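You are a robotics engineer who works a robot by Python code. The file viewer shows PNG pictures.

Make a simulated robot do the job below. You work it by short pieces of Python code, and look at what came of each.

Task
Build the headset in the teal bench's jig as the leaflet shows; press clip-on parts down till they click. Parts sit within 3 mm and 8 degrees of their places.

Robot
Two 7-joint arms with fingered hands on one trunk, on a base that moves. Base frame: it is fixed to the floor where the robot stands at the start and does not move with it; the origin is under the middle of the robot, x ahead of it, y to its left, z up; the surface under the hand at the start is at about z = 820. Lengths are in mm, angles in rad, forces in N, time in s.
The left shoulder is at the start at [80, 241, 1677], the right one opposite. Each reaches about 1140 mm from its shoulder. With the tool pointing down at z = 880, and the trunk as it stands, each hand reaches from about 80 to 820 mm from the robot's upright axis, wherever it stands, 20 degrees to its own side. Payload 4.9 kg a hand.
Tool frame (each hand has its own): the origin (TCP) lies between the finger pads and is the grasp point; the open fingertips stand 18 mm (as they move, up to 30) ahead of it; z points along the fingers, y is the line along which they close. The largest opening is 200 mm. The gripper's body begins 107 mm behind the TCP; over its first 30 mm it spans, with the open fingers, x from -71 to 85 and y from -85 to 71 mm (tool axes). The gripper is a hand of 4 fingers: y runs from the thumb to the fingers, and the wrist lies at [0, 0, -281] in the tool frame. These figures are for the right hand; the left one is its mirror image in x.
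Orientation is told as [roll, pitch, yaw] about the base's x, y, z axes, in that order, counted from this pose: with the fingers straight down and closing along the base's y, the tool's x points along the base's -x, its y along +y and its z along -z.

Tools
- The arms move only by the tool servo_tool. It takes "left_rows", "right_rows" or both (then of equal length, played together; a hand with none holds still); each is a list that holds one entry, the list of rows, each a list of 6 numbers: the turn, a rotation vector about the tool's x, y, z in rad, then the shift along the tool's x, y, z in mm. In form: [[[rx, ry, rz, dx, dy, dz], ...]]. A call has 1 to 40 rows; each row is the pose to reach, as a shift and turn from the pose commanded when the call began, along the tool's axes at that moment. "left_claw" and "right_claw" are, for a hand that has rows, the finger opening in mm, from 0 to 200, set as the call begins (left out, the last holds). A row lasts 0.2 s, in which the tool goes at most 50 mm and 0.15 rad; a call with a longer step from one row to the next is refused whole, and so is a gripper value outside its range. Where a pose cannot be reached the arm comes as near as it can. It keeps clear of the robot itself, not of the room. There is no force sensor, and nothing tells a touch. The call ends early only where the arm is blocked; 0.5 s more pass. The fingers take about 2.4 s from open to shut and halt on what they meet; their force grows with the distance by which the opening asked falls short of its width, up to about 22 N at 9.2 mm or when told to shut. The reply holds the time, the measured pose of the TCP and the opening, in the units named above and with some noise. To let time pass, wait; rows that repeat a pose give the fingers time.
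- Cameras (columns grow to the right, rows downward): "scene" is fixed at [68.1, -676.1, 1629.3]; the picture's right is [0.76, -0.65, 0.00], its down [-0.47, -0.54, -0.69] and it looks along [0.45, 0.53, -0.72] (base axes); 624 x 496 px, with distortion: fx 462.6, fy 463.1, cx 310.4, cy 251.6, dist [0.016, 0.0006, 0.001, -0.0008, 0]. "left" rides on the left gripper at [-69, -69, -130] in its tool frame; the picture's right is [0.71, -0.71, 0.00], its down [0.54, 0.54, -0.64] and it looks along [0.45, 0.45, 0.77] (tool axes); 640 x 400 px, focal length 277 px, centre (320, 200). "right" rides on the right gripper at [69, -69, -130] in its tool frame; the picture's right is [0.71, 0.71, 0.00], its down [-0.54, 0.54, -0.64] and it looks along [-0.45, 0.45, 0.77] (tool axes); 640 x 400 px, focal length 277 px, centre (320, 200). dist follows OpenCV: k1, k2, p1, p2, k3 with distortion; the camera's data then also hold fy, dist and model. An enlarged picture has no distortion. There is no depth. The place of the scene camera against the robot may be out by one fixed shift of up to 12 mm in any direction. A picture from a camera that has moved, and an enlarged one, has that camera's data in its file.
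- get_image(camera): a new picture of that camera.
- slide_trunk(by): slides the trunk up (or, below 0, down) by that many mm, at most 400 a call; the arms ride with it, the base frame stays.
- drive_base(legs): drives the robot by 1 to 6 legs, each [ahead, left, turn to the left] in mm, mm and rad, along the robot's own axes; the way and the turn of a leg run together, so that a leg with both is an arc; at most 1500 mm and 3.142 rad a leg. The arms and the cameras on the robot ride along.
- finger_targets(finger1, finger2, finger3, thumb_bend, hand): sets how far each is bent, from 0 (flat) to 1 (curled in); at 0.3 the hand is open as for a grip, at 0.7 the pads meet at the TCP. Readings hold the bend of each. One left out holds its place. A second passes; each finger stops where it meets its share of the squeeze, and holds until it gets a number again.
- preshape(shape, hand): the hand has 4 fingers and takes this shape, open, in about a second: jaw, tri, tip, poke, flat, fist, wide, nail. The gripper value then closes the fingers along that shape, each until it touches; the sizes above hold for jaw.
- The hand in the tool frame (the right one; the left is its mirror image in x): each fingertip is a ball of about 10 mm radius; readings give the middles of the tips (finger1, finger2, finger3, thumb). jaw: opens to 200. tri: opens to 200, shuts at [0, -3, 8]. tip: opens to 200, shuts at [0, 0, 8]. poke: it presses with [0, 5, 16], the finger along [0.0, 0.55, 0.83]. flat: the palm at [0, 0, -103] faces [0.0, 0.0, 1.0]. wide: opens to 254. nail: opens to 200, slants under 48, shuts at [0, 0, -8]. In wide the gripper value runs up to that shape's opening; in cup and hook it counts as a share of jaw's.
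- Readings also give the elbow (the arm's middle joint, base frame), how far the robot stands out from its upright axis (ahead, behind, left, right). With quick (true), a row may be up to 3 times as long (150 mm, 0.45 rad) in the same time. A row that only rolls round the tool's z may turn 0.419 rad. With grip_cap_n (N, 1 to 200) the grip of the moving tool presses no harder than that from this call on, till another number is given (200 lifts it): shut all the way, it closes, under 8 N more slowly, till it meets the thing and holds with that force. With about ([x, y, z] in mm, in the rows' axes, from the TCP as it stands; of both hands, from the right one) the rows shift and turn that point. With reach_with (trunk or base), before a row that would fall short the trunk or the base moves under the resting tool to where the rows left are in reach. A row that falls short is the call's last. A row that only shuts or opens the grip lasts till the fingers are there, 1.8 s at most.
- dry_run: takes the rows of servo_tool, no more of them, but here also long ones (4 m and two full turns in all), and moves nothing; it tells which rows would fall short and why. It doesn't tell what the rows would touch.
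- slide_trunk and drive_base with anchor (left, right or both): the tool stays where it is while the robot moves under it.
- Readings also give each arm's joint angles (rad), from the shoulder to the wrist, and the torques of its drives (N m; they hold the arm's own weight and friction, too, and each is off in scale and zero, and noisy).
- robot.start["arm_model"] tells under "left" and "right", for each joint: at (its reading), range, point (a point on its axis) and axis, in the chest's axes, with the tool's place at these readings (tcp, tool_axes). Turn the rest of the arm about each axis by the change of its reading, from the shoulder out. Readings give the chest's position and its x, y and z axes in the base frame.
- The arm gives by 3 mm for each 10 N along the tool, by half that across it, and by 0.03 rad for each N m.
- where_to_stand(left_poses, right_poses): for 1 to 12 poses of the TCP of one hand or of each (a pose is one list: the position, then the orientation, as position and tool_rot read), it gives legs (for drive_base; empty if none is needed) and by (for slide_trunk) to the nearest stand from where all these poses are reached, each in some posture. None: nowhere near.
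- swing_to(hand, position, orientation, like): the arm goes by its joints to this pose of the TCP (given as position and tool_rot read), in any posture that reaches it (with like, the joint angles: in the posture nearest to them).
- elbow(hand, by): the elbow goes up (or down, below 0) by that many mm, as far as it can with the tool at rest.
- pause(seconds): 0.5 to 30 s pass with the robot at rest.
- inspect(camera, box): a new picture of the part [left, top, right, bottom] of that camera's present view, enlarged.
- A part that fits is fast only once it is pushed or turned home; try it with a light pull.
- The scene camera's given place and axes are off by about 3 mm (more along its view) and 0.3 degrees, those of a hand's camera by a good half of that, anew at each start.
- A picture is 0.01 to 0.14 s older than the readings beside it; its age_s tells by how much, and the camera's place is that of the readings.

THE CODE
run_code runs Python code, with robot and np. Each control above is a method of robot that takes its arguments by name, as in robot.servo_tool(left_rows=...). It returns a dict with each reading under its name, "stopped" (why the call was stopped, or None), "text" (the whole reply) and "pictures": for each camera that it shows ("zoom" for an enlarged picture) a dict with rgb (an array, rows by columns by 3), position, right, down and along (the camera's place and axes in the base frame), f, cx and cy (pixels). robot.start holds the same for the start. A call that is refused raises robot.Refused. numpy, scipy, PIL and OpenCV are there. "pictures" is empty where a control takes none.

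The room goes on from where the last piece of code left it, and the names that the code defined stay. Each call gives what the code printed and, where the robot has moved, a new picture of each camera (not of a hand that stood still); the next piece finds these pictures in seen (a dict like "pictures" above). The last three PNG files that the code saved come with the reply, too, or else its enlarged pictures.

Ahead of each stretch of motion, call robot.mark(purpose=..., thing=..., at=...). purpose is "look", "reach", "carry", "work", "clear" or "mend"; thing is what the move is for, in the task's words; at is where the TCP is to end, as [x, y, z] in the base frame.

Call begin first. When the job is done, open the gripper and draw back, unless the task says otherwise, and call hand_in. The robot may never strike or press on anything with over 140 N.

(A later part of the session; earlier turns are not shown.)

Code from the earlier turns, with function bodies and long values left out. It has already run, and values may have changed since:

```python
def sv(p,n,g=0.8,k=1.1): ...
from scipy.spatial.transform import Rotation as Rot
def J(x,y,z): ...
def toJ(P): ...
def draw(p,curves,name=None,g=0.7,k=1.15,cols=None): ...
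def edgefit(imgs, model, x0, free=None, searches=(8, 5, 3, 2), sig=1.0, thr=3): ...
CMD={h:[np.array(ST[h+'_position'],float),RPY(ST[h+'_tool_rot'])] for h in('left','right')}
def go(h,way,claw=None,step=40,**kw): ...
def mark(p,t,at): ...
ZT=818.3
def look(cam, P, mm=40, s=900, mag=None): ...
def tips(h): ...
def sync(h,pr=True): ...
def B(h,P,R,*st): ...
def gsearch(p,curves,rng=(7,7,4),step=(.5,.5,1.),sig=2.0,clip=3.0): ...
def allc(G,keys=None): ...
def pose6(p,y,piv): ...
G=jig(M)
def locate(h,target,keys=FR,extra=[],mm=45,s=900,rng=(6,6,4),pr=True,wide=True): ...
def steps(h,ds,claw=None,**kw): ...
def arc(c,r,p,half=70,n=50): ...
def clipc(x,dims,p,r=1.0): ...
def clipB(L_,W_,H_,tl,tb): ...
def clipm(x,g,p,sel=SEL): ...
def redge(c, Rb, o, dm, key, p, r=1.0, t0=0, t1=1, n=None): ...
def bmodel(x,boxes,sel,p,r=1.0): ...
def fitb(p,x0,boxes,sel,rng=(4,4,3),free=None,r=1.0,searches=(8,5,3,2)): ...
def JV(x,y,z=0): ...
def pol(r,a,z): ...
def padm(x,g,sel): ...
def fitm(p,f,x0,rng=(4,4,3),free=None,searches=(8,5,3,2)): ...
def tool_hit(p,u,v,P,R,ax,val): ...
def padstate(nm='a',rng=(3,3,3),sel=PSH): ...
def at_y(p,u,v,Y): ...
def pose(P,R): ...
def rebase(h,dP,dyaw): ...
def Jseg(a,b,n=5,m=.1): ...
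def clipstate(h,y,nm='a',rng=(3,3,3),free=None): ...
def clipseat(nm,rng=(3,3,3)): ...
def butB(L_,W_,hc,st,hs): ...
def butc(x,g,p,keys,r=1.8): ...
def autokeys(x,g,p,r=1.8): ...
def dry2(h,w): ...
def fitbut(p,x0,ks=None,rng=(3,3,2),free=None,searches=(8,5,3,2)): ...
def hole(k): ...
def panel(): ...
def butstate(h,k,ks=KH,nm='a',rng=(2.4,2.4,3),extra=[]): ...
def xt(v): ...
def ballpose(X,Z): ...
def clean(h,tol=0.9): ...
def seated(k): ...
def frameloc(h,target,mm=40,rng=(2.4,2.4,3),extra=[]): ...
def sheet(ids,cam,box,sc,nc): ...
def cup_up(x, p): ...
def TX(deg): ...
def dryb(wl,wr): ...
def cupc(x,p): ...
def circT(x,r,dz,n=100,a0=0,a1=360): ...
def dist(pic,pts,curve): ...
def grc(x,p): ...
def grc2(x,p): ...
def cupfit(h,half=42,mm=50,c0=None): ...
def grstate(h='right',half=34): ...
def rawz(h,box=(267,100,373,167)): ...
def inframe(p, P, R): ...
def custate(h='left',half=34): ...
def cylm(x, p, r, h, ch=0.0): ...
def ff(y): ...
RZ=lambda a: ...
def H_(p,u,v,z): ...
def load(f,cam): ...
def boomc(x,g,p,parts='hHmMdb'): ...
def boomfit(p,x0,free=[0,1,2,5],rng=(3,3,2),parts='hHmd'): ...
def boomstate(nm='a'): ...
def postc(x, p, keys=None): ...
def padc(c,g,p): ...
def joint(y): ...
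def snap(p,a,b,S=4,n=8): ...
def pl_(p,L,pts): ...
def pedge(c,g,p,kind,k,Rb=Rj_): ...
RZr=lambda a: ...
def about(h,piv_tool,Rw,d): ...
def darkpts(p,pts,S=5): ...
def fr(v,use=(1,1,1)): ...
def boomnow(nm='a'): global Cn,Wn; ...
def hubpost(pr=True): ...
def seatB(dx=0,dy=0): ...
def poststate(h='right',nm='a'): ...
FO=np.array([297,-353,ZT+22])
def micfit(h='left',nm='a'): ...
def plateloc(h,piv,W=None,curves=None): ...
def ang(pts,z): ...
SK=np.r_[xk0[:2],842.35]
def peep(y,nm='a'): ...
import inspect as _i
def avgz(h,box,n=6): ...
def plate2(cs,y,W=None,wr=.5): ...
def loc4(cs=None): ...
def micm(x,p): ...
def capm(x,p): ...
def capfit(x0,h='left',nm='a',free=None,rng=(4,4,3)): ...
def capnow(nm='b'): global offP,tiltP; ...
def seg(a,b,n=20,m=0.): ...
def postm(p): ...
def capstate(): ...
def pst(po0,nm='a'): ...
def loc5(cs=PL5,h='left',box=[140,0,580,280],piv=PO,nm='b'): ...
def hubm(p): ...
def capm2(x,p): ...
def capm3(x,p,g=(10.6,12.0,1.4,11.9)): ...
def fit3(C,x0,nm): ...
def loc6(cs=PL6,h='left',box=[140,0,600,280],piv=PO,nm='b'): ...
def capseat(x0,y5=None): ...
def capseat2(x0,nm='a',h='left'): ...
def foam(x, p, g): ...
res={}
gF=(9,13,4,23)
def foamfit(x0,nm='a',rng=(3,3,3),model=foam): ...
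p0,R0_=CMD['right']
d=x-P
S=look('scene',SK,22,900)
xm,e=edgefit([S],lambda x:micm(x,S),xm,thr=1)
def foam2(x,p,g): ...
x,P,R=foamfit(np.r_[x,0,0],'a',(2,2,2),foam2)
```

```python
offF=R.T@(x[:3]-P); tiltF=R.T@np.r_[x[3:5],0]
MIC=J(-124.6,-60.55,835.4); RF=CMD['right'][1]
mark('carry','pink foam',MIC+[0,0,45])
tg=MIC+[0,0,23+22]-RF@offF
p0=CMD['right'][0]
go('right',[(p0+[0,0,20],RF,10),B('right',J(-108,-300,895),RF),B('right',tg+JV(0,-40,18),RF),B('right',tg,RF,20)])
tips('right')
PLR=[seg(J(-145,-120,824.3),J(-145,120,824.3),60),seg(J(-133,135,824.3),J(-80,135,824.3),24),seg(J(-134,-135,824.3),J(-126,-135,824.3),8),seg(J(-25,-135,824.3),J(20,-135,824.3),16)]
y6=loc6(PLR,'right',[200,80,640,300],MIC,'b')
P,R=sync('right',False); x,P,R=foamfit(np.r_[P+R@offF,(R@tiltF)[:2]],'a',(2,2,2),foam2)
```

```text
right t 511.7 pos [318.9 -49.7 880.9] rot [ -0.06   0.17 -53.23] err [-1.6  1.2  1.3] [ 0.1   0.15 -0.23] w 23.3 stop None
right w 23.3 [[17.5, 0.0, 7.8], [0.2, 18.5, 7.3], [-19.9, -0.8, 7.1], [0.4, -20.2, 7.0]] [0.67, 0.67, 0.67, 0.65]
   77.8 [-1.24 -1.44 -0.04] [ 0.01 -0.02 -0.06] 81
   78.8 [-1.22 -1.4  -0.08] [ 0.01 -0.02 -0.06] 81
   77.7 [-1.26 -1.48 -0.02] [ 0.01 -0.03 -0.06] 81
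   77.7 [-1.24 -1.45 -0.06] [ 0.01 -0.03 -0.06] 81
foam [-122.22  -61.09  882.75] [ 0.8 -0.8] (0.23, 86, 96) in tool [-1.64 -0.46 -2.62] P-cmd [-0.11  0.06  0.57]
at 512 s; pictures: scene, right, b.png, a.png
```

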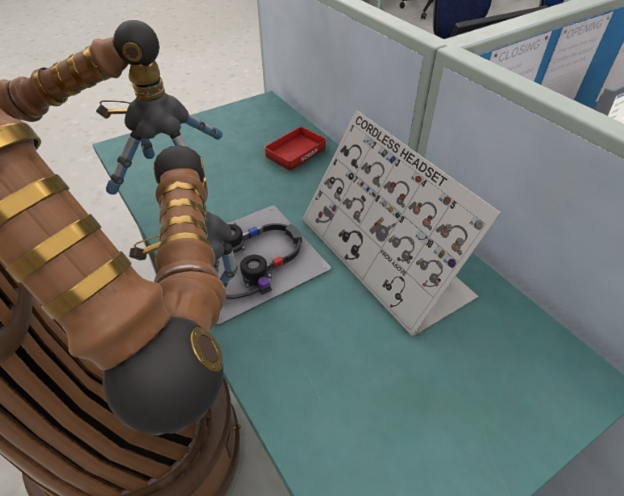

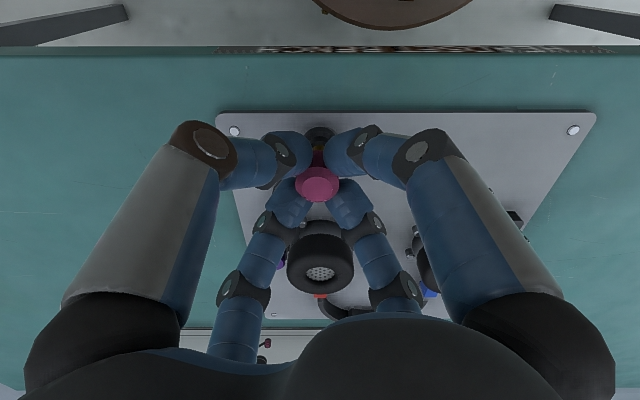

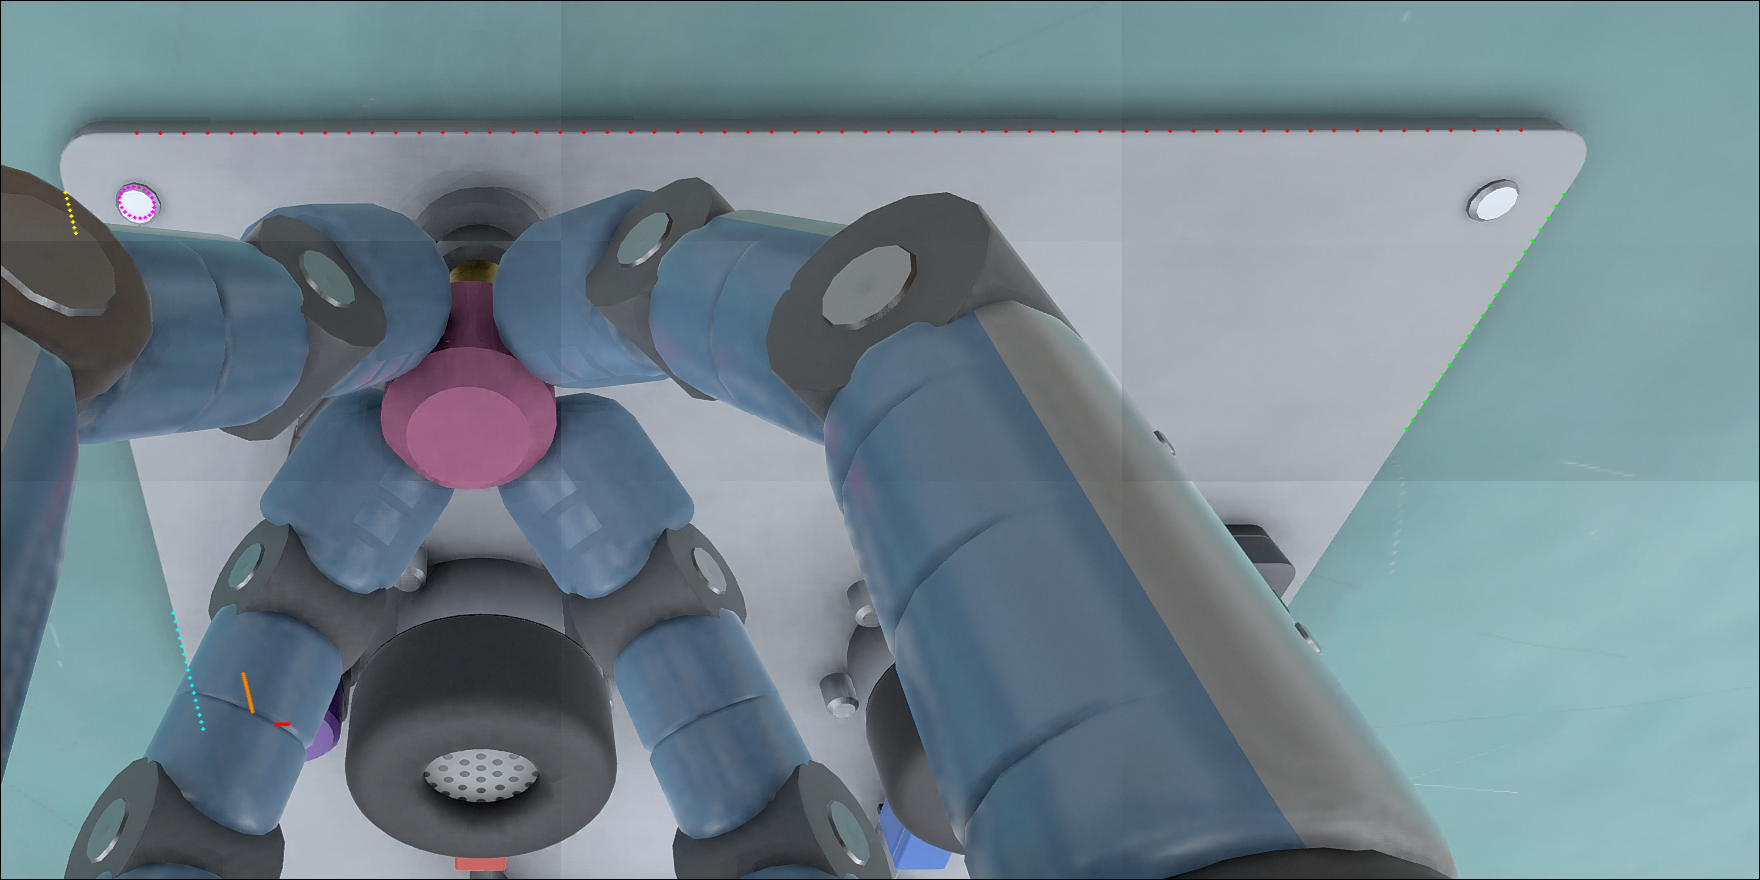

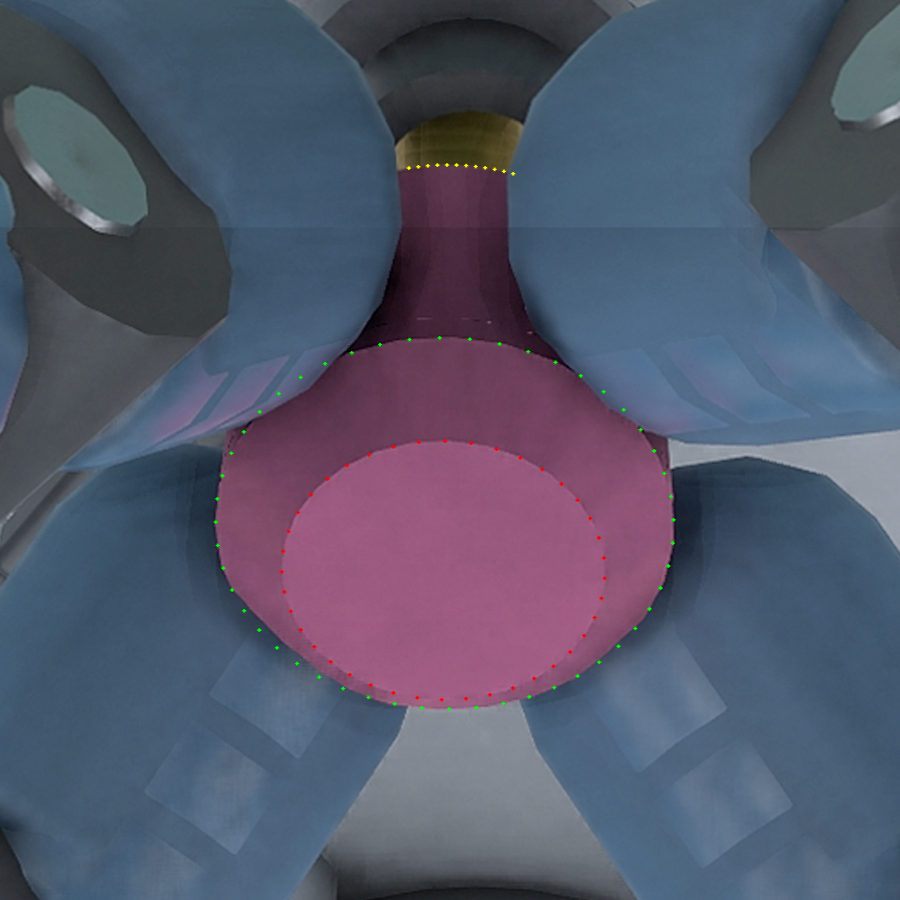

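```python
PLR=[seg(J(-145,-120,824.3),J(-145,120,824.3),60),seg(J(-133,135,824.3),J(-80,135,824.3),24),seg(J(-76,-135,824.3),J(-32,-135,824.3),20)]
def micarc(c,p):
    c=np.r_[c[:2],835.4]
    return [arc(c+[0,0,7],9,p,25,16),arc(c,9,p,30,20),arc(c,13,p,33,24),arc(c+[0,0,-6],13,p,35,24)]
def foamstate(fitmic=True):
    global offF,tiltF,mc
    import os
    y6=loc6(PLR,'right',[200,80,640,300],MIC,'b'); os.remove('b.png')
    T=lambda v:MIC+Rot.from_rotvec(y6[3:]).apply(v-MIC)+y6[:3]
    P,R=sync('right',False); x,P,R=foamfit(np.r_[P+R@offF,(R@tiltF)[:2]],'a',(2,2,2),foam2); offF=R.T@(x[:3]-P); tiltF=R.T@np.r_[x[3:5],0]
    bot=T(x[:3]+Rot.from_rotvec([x[3],x[4],0]).apply([0,0,-23]))
    C=pose6(look('right',MIC+[0,0,4],20,900),y6,MIC)
    if fitmic:
        mc,e=edgefit([C],lambda c:micarc(c,C),MIC[:2],thr=1); print('mic',toJ(np.r_[mc,835.4]).round(2),e)
    draw(C,micarc(mc,C),'c',.5)
    print('foam bottom',toJ(bot).round(2),'- mic',(toJ(bot)-toJ(np.r_[mc,835.4])).round(2),'true-cmd',(T(P)-CMD['right'][0]).round(2)); return bot
offF=R.T@(x[:3]-P); tiltF=R.T@np.r_[x[3:5],0]
bot=foamstate()
```

```text
78.7 [-1.24 -1.44 -0.05] [ 0.01 -0.03 -0.06] 80
   78.7 [-1.24 -1.43 -0.05] [ 0.01 -0.02 -0.06] 80
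   78.7 [-1.25 -1.43 -0.04] [ 0.01 -0.02 -0.06] 80
   78.8 [-1.24 -1.44 -0.04] [ 0.01 -0.02 -0.06] 80
foam [-122.22  -61.09  882.76] [ 0.7 -0.8] (0.26, 95, 100) in tool [-1.64 -0.46 -2.63] P-cmd [-0.11  0.06  0.57]
mic [-124.26  -61.01  835.4 ] (0.28, 72, 77)
foam bottom [-122.98  -62.38  859.72] - mic [ 1.28 -1.37 24.32] true-cmd [-1.37 -1.38  0.53]
at 512 s; pictures: a.png, c.png
```

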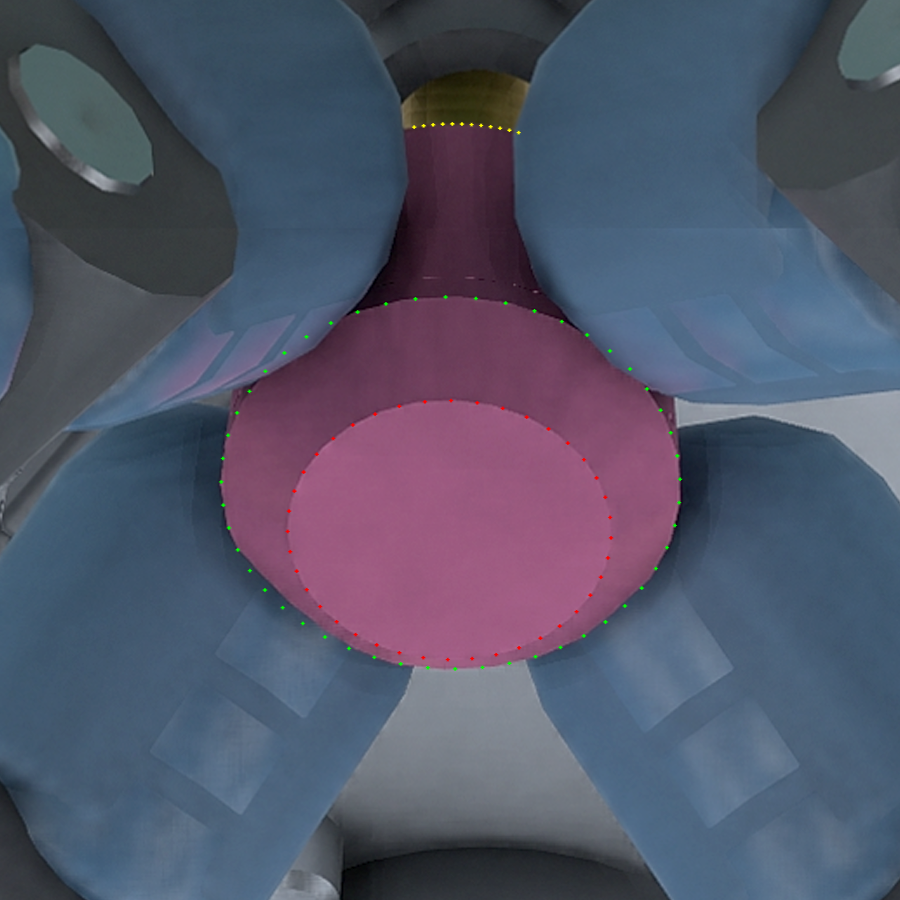

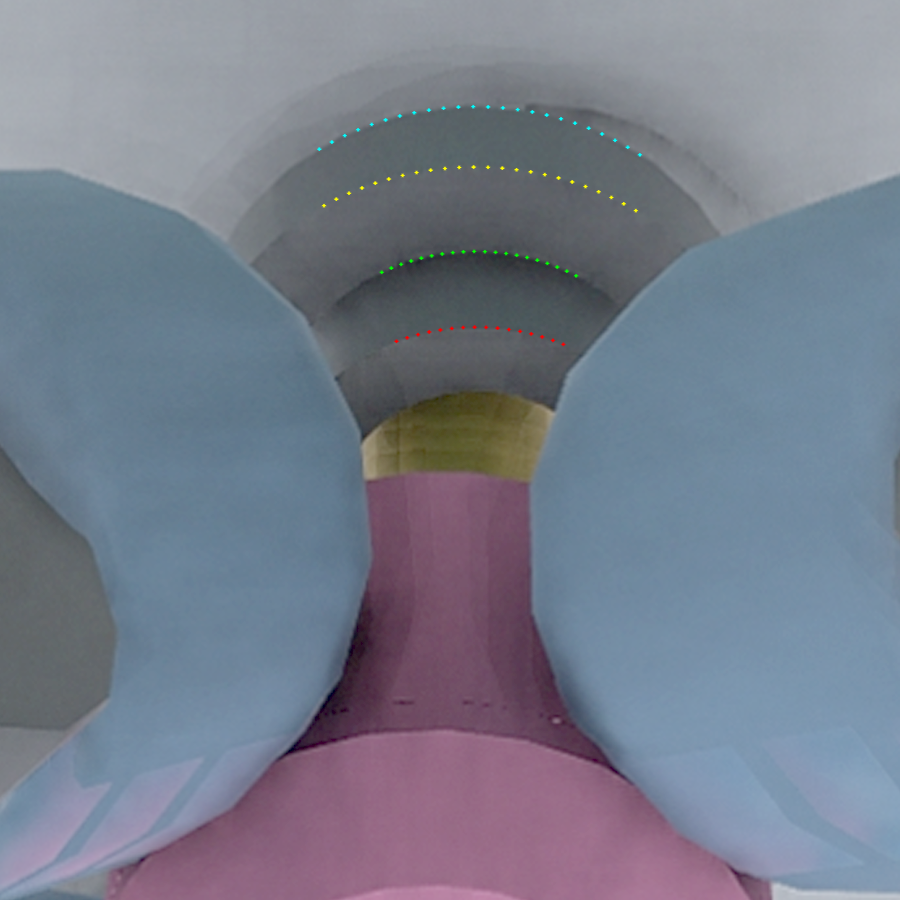

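```python
mark('carry','pink foam',MIC+[0,0,22])
d=JV(-1.3,1.35,0)
steps('right',[d+[0,0,-4],d+[0,0,-10],d+[0,0,-15]])
def micarc(c,p):
    c=np.r_[c[:2],835.4]
    return [arc(c,9,p,15,10),arc(c,13,p,22,24),arc(c+[0,0,-6],13,p,26,24)]
bot=foamstate()
```

```text
right t 512.7 pos [318.5 -49.4 866.5] rot [ -0.06   0.17 -53.23] err [-0.9 -0.   1.9] [ 0.1   0.15 -0.23] w 23.3 stop None
   78.4 [-0.13 -0.22 -0.08] [-0.    0.01 -0.02] 79
   78.4 [-0.13 -0.22 -0.08] [-0.    0.01 -0.02] 79
   77.5 [-0.13 -0.21 -0.1 ] [-0.    0.01 -0.03] 79
   77.4 [-0.13 -0.21 -0.09] [-0.    0.02 -0.03] 79
foam [-123.75  -61.09  868.16] [ 0.8 -0.9] (0.25, 90, 98) in tool [-1.63 -0.44 -2.62] P-cmd [-0.54 -1.26  0.98]
mic [-124.28  -60.58  835.4 ] (0.44, 35, 38)
foam bottom [-123.54  -60.96  845.08] - mic [ 0.74 -0.38  9.68] true-cmd [-0.66 -1.48  0.9 ]
at 513 s; pictures: scene, right, a.png, c.png
```

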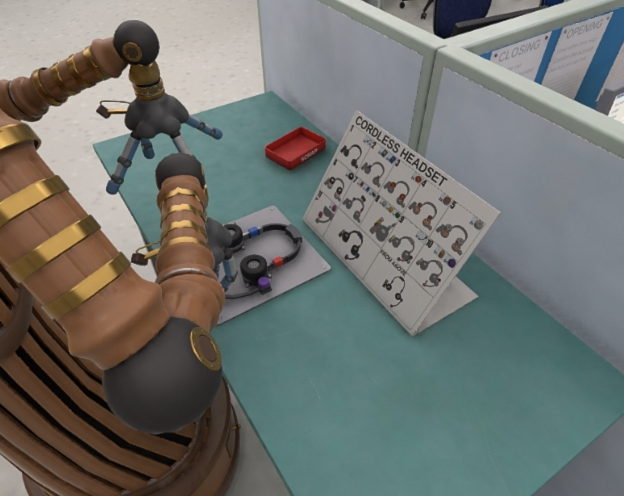

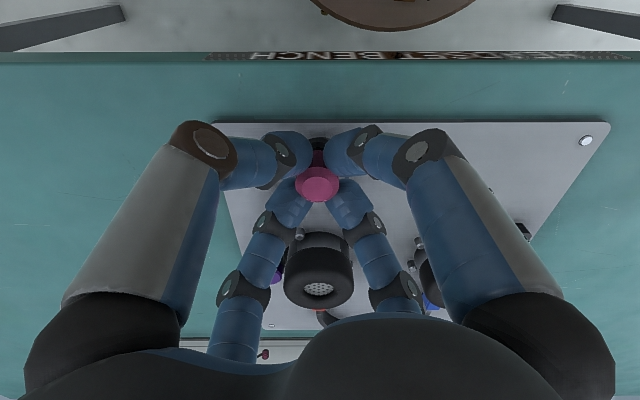

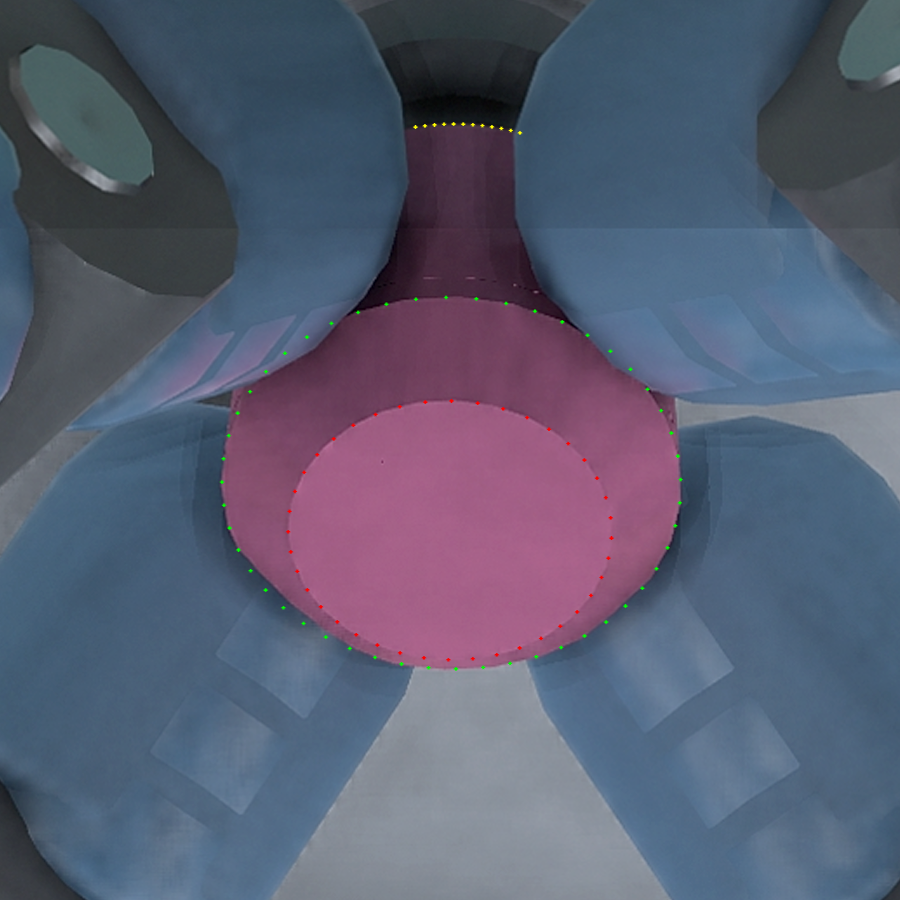

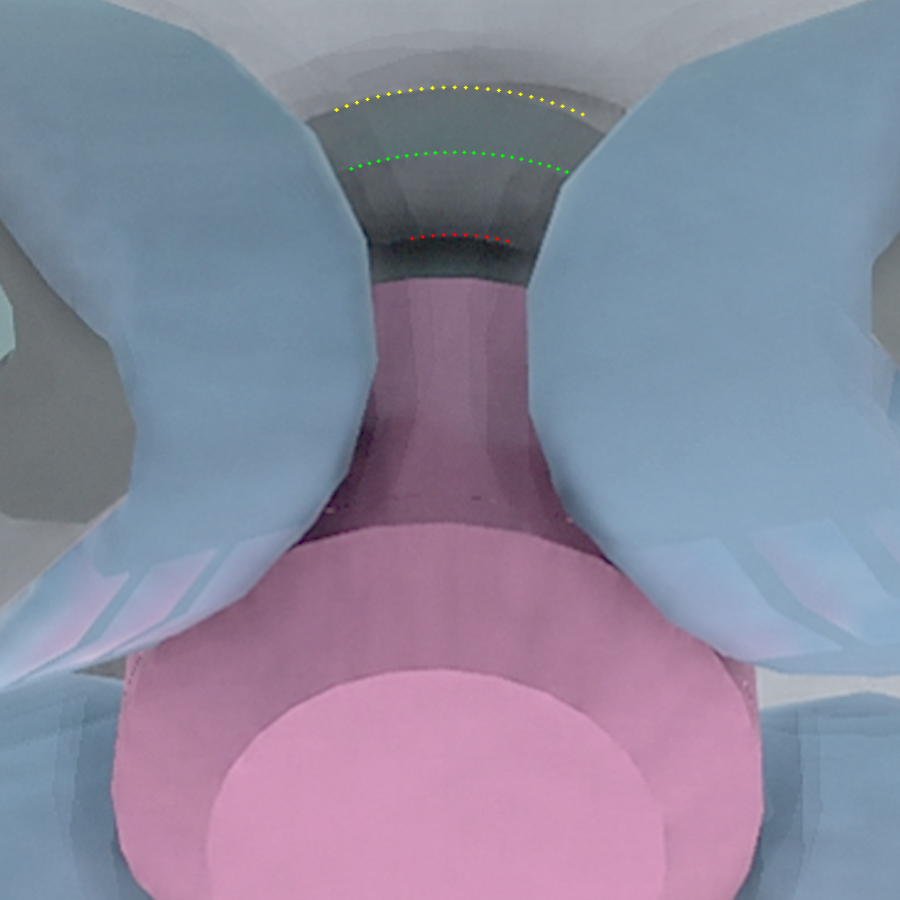

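```python
d=JV(-.75,.3,0)
steps('right',[d+[0,0,-1],d+[0,0,-3],d+[0,0,-5],d+[0,0,-7],d+[0,0,-9]])
bot=foamstate(False); tips('right')
```

```text
right t 514.0 pos [317.2 -48.5 857.3] rot [ -0.06   0.23 -53.23] err [-1.5  0.5  1.7] [ 0.15  0.18 -0.23] w 23.5 stop None
   73.6 [-1.62 -0.92  0.47] [ 0.01 -0.06 -0.03] 78
   73.6 [-1.61 -0.91  0.46] [ 0.01 -0.07 -0.03] 78
   73.8 [-1.62 -0.92  0.47] [ 0.01 -0.05 -0.03] 78
   73.7 [-1.62 -0.9   0.47] [ 0.01 -0.06 -0.03] 78
foam [-122.96  -60.    859.07] [0.  0.2] (0.28, 89, 97) in tool [-1.33 -0.1  -2.78] P-cmd [ 1.   -1.14  0.74]
foam bottom [-124.53  -61.15  836.54] - mic [-0.25 -0.57  1.14] true-cmd [-0.64 -2.06  1.21]
right w 23.5 [[17.5, 0.0, 7.8], [0.2, 18.5, 7.3], [-17.5, -1.2, 7.7], [0.4, -20.2, 7.0]] [0.67, 0.67, 0.67, 0.65]
at 514 s; pictures: scene, right, a.png, c.png
```

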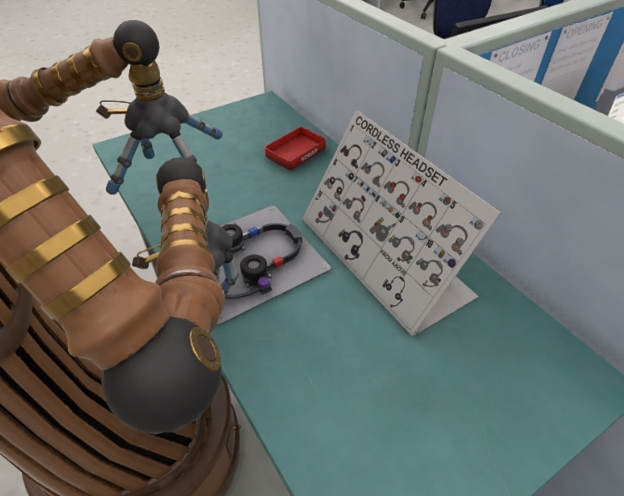

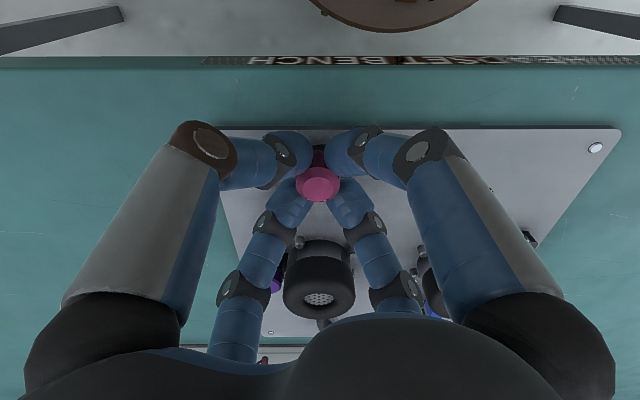

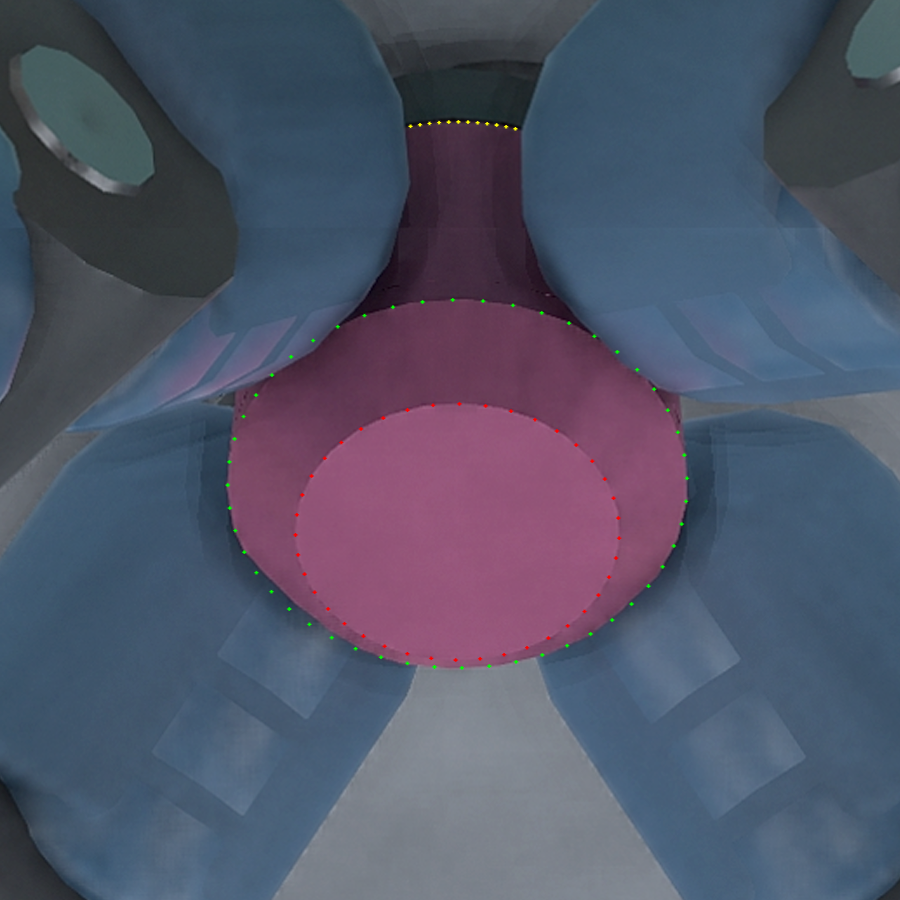

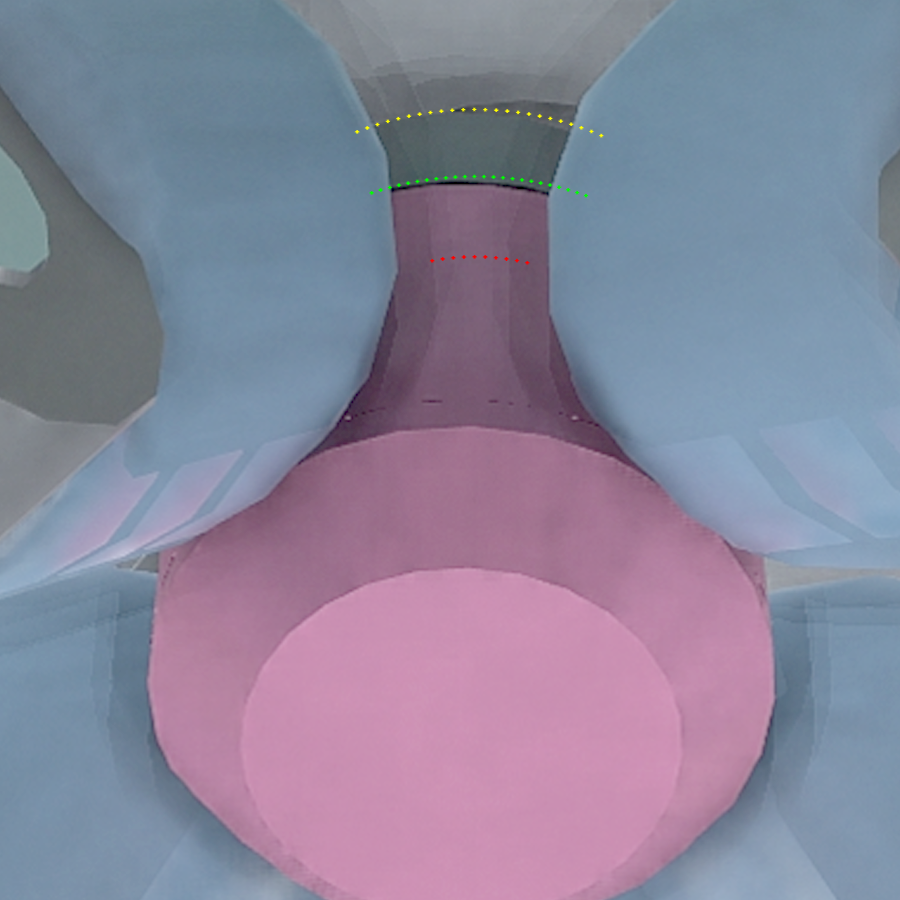

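```python
mark('work','pink foam',MIC+[0,0,19])
steps('right',[[0,0,0]],claw=0,grip_cap_n=20)
d=JV(.1,.5,0)
steps('right',[d+[0,0,-2],d+[0,0,-4.5],d+[0,0,-7],d+[0,0,-9],d+[0,0,-9]])
bot=foamstate(False); tips('right')
```

```text
right t 514.7 pos [317.6 -48.  857.6] rot [ -0.06   0.23 -53.23] err [-1.1  1.   2. ] [ 0.15  0.18 -0.23] w 23.9 stop None
right t 515.8 pos [319.3 -47.7 855.2] rot [  0.06   0.17 -53.06] err [0.4 0.8 8.6] [ 0.17  0.06 -0.06] w 24.3 stop None
   21.0 [ 1.33 -1.53 -0.96] [-0.01  0.04  0.15] 28
   -0.0 [  64.4   -86.63 -161.53] [-0. -0.  0.] 0
   12.0 [ 101.86  180.63 -161.6 ] [-0.01  0.07 -0.07] 14
   25.8 [ 0.6  -1.19 -1.24] [ 0.01 -0.05 -0.1 ] 30
foam [-122.35  -59.21  860.69] [-0.2  0.2] (0.26, 91, 94) in tool [-1.34 -0.21 -4.7 ] P-cmd [ 1.64 -0.84  9.44]
foam bottom [-121.66  -60.4   836.45] - mic [2.62 0.18 1.05] true-cmd [ 2.22 -2.04  8.2 ]
right w 24.3 [[17.1, 0.4, 5.7], [-0.1, 18.0, 6.0], [-17.6, -0.2, 5.7], [0.4, -19.2, 6.1]] [0.68, 0.68, 0.68, 0.65]
at 516 s; pictures: scene, a.png, c.png
```

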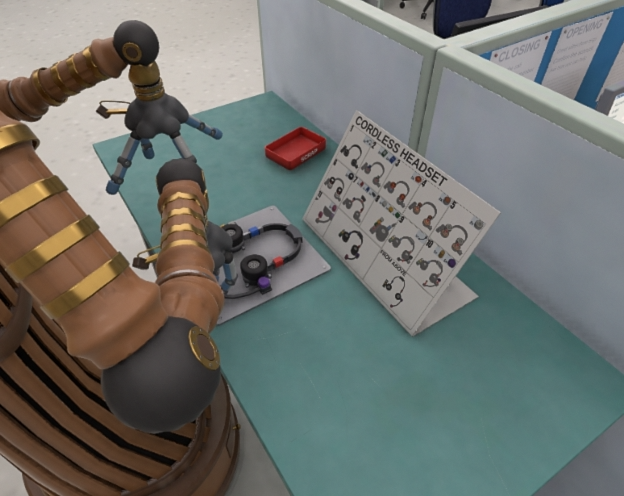

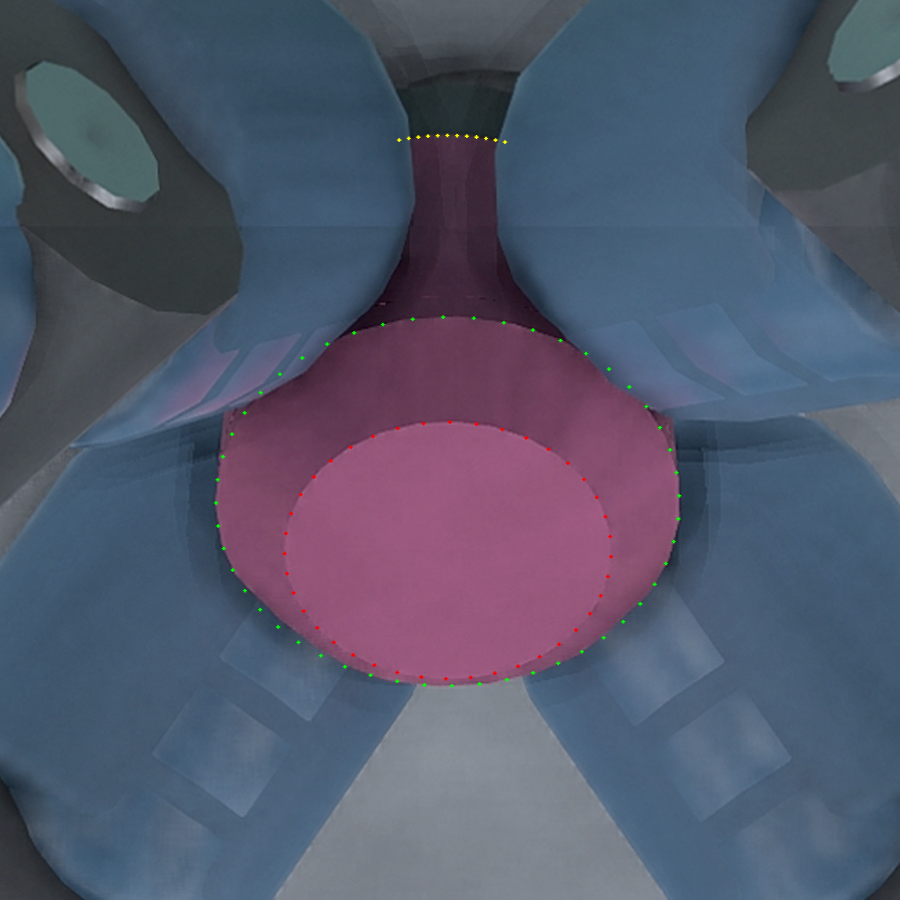

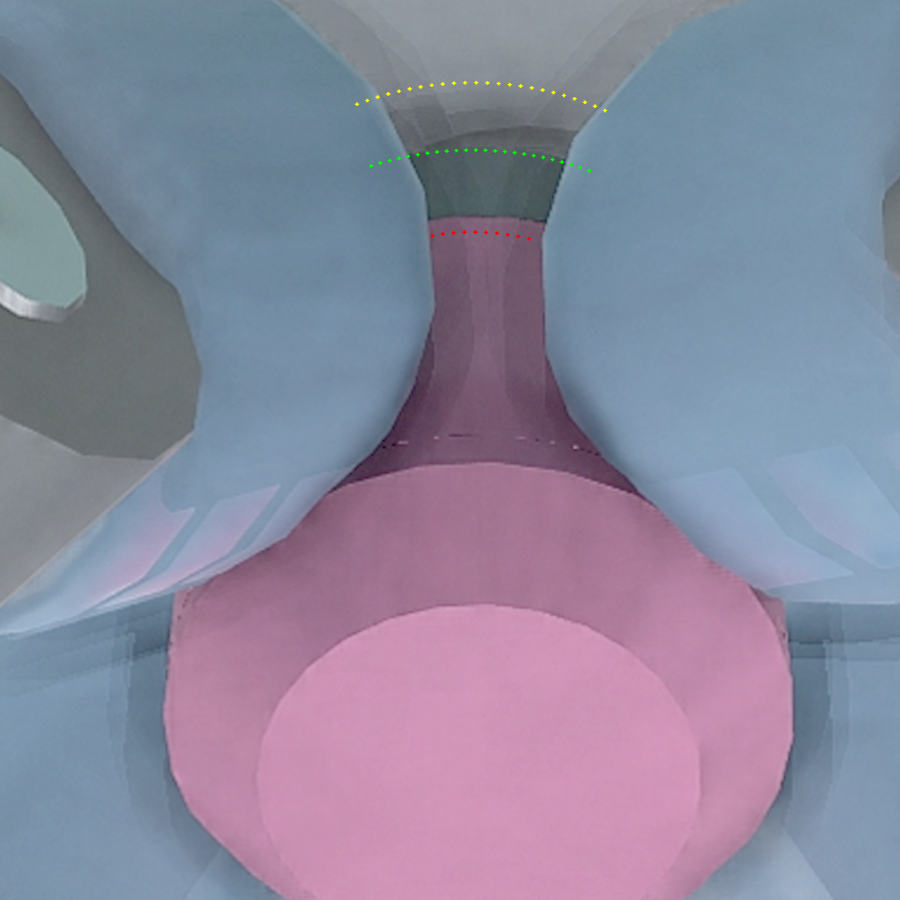

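```python
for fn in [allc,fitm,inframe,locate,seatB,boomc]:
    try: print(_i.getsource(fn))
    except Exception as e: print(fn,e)
print(type(G), list(G.keys()) if isinstance(G,dict) else len(G))
if isinstance(G,dict): print({k:(round(float(v),2) if np.isscalar(v) else np.shape(v)) for k,v in G.items()})
```

```text
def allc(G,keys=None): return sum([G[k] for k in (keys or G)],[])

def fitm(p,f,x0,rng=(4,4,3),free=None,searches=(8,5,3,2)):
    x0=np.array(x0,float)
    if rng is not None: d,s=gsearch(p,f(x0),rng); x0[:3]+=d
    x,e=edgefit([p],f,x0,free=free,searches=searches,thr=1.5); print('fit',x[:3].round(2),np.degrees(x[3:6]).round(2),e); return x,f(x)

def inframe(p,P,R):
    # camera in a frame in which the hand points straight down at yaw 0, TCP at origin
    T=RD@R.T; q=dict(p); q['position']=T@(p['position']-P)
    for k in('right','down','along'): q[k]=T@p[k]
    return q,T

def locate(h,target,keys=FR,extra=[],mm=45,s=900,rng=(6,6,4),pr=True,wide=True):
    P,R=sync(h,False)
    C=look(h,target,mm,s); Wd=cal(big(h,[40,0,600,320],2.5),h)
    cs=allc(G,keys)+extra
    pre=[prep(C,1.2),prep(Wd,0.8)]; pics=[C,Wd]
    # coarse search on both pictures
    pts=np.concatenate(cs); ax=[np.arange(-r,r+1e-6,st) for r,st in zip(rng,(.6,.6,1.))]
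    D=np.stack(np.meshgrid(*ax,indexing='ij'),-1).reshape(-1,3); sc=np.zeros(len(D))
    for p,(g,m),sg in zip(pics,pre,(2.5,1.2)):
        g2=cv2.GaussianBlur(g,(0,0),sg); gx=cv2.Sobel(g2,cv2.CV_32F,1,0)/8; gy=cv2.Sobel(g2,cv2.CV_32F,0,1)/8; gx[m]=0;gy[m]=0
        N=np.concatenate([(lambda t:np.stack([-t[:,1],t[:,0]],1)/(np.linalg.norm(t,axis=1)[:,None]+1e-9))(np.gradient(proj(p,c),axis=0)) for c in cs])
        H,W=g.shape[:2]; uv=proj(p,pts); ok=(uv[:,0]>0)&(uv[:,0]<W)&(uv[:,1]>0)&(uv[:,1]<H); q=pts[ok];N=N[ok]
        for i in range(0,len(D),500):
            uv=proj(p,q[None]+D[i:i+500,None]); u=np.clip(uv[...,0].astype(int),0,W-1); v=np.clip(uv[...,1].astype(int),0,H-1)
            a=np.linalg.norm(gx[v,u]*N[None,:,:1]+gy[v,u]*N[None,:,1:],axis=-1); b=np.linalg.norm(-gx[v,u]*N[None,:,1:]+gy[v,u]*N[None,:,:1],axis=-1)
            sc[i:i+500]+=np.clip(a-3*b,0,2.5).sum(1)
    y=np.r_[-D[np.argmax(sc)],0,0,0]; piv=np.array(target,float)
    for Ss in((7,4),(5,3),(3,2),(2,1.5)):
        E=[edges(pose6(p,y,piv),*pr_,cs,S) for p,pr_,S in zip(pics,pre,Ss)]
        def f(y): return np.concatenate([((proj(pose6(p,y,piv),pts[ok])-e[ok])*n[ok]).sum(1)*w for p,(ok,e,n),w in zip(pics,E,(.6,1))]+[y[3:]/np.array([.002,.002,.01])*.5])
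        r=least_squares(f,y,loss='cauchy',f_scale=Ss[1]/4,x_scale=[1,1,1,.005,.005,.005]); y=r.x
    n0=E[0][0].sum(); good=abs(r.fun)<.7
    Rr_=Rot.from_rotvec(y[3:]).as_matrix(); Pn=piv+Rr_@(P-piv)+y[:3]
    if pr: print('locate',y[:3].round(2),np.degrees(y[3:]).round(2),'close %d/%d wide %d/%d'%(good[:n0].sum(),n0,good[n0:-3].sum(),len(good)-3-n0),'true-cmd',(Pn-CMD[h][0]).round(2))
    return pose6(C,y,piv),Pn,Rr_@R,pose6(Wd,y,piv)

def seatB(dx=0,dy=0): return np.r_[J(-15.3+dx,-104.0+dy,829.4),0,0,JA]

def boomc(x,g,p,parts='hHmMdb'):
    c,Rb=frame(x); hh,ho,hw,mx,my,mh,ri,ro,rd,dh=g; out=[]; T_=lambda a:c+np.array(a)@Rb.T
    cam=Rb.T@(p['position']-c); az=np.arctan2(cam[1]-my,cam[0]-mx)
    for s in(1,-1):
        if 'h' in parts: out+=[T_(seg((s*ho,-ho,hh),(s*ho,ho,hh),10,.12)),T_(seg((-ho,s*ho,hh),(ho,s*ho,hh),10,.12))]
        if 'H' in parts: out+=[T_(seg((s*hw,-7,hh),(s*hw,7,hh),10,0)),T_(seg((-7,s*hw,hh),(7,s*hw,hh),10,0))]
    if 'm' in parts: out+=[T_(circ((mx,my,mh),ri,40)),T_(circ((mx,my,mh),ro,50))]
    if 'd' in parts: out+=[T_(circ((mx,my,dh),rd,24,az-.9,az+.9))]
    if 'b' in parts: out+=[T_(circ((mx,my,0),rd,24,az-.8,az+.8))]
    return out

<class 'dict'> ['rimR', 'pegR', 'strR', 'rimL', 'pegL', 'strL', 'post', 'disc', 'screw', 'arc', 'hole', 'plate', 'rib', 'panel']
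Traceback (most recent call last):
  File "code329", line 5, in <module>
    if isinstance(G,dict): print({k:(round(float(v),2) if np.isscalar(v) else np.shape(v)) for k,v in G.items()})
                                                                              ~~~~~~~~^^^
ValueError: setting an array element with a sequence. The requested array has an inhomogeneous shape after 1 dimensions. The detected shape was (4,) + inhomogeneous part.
at 516 s; pictures: none, as the robot has not moved
```

```python
for k,v in G.items():
    pts=np.concatenate(v); q=np.array([toJ(p) for p in pts]); print(k,len(v),q.mean(0).round(1),q.min(0).round(1),q.max(0).round(1))
S=look('scene',J(35,-35,835),105,1400)
draw(S,[np.concatenate(G[k]) for k in ['strR','strL','arc','rib','screw','plate','post']],'a',.6)
```

```text
rimR 2 [-15.  -60.2 842.4] [-44.  -89.2 842.4] [ 14.  -31.3 842.4]
pegR 4 [-15.9 -55.3 832.3] [-47.  -84.7 832.3] [ 13.5 -28.3 832.3]
strR 2 [ 43.  -60.2 841.1] [ 18.  -63.  841.1] [ 68.  -57.4 841.1]
rimL 2 [-15.   60.2 842.4] [-44.   31.2 842.4] [ 14.   89.2 842.4]
pegL 4 [-15.9  55.2 832.3] [-47.   28.3 832.3] [ 13.5  84.6 832.3]
strL 2 [ 43.   60.1 841.1] [ 18.   57.3 841.1] [ 68.   62.9 841.1]
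post 4 [ -15.  -104.3  848.1] [ -19.5 -108.8  848.1] [-10.5 -99.8 848.1]
disc 1 [-123.3  -58.3  829.4] [-135.3  -70.3  829.4] [-111.3  -46.3  829.4]
screw 4 [  0.   -0.  824.8] [-135.4 -125.5  824.8] [135.4 125.5 824.8]
arc 2 [108.5  -0.9 841.1] [ 70.2 -63.  841.1] [133.1  62.9 841.1]
hole 12 [-15.  106.4 836.1] [-43.7 101.8 836.1] [ 13.7 111.  836.1]
plate 4 [ -0.    0.  823.2] [-145.2 -135.4  823.2] [145.2 135.4 823.2]
rib 24 [ 45.2   0.  841. ] [ 31.6 -65.2 841. ] [ 58.8  65.2 841. ]
panel 4 [-15.  106.4 836.1] [-53.   93.4 836.1] [ 23.  119.4 836.1]
at 516 s; pictures: a.png
```

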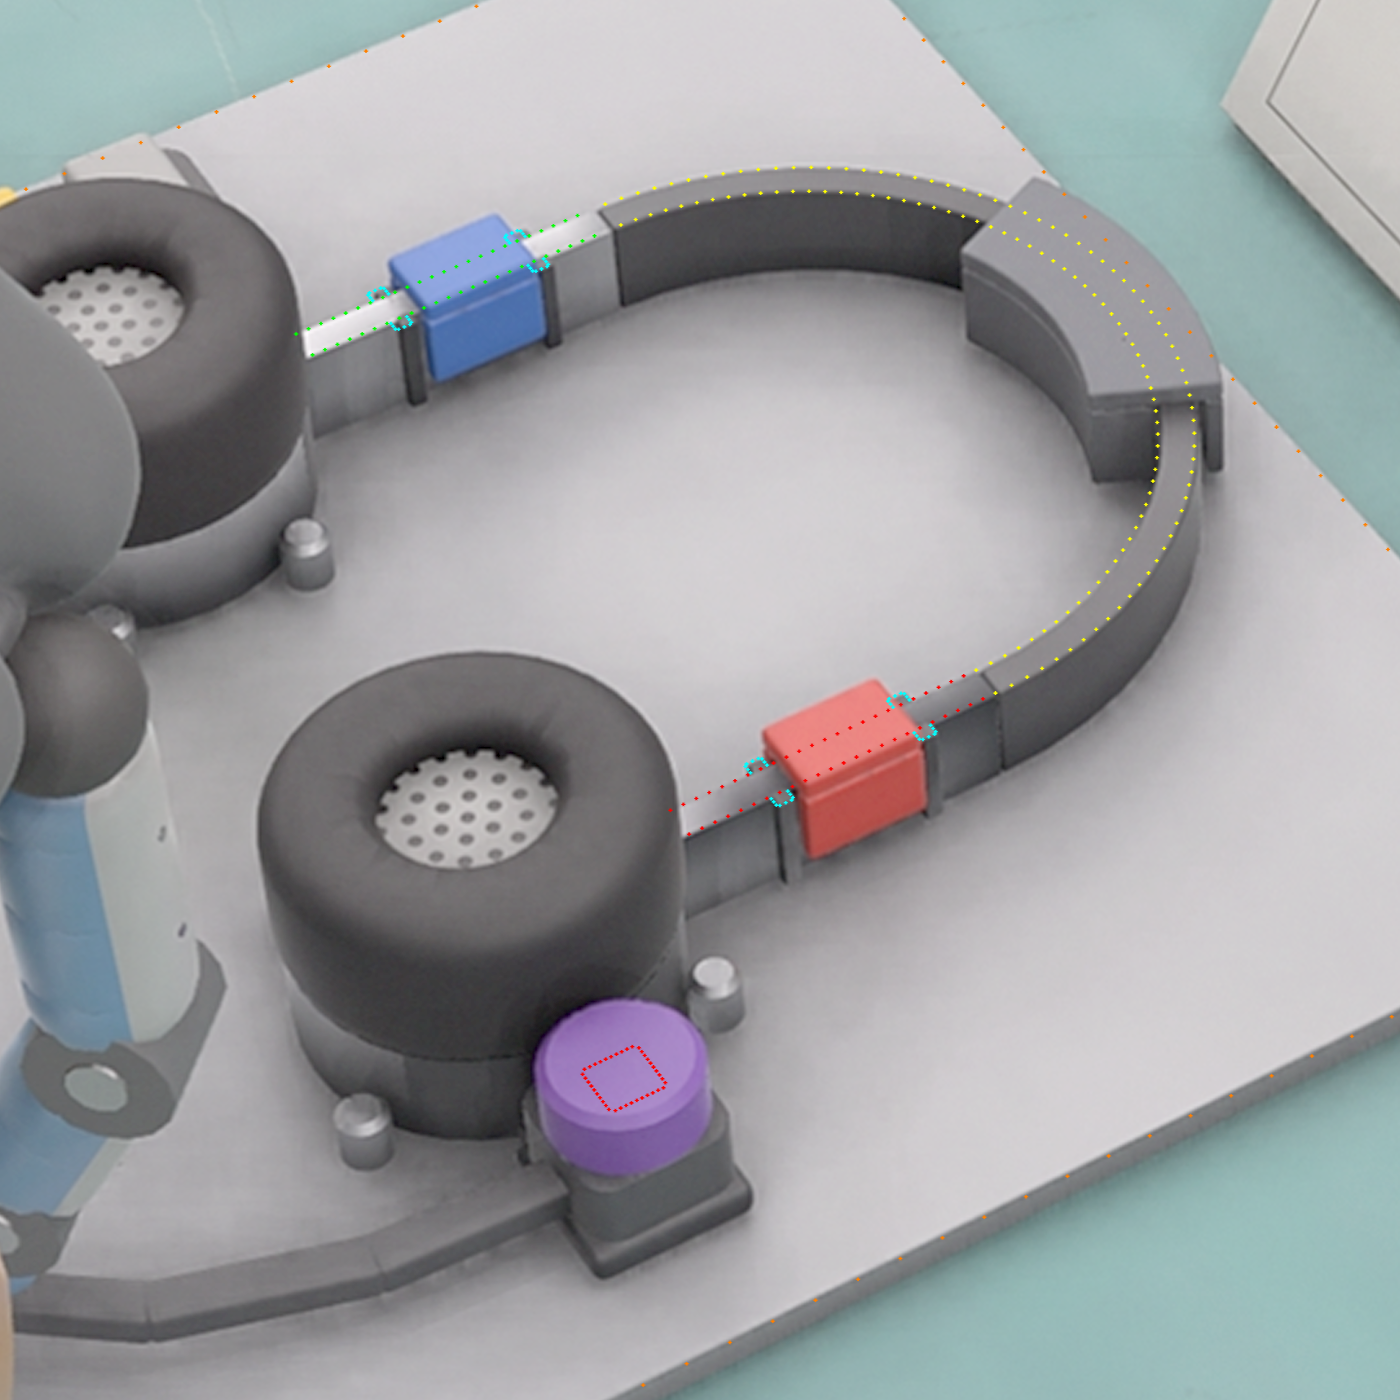

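```python
def selj(c,fn):
    q=np.array([toJ(p) for p in c]); m=fn(q); idx=np.where(m)[0]
    if len(idx)<4: return []
    return [c[s] for s in np.split(idx,np.where(np.diff(idx)>1)[0]+1) if len(s)>=4]
FC=[]
for c in G['arc']: FC+=selj(c,lambda q:(abs(q[:,1])>30)&(q[:,0]>73))
for c in G['strR']+G['strL']: FC+=selj(c,lambda q:((q[:,0]>21)&(q[:,0]<31))|(q[:,0]>60))
O_=J(-15,0,0)
def fmov(cs,v):
    Rz=RZ(np.degrees(v[2])); return [(c-O_)@Rz.T+O_+JV(v[0],v[1],0) for c in cs]
def framefit(nm='a'):
    S=look('scene',J(60,0,838),95,1400)
    v,e=edgefit([S],lambda v:fmov(FC,v),np.zeros(3),thr=1.5,searches=(8,5,3,2)); print('frame',v[:2].round(2),np.degrees(v[2]).round(2),e); draw(S,[np.concatenate(fmov(FC,v))],nm,.6); return v
vf=framefit(); vf=framefit()
nom=fmov([np.array([J(-124.3,-58.6,835.4),J(-15,-104.3,848)])],vf)[0]; print('nominal mic, post with the frame',toJ(nom[0]).round(2),toJ(nom[1]).round(2))
Sc=look('scene',J(-15,-104,845),24,900)
def capm4(x,p):
    x=np.r_[x[:3],0,0]; return [circT(x,10.55,0,40),arc(x[:3]+[0,0,-1.45],12,p,70,30),arc(x[:3]+[0,0,-11.9],12,p,60,30)]
xq,e=edgefit([Sc],lambda v:capm4(np.r_[v,852.35],Sc),J(-15,-103.7,0)[:2],thr=1,searches=(15,8,5,3)); print('cap',toJ(np.r_[xq,852.35]).round(2),e); draw(Sc,capm4(np.r_[xq,852.35],Sc),'b',.6)
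```

```text
frame [ 0.47 -0.34] -0.08 (0.25, 113, 116)
frame [ 0.47 -0.35] -0.07 (0.24, 113, 116)
nominal mic, post with the frame [-123.91  -58.81  835.4 ] [ -14.67 -104.65  848.  ]
cap [ -14.96 -103.89  852.35] (0.55, 74, 100)
at 516 s; pictures: a.png, b.png
```

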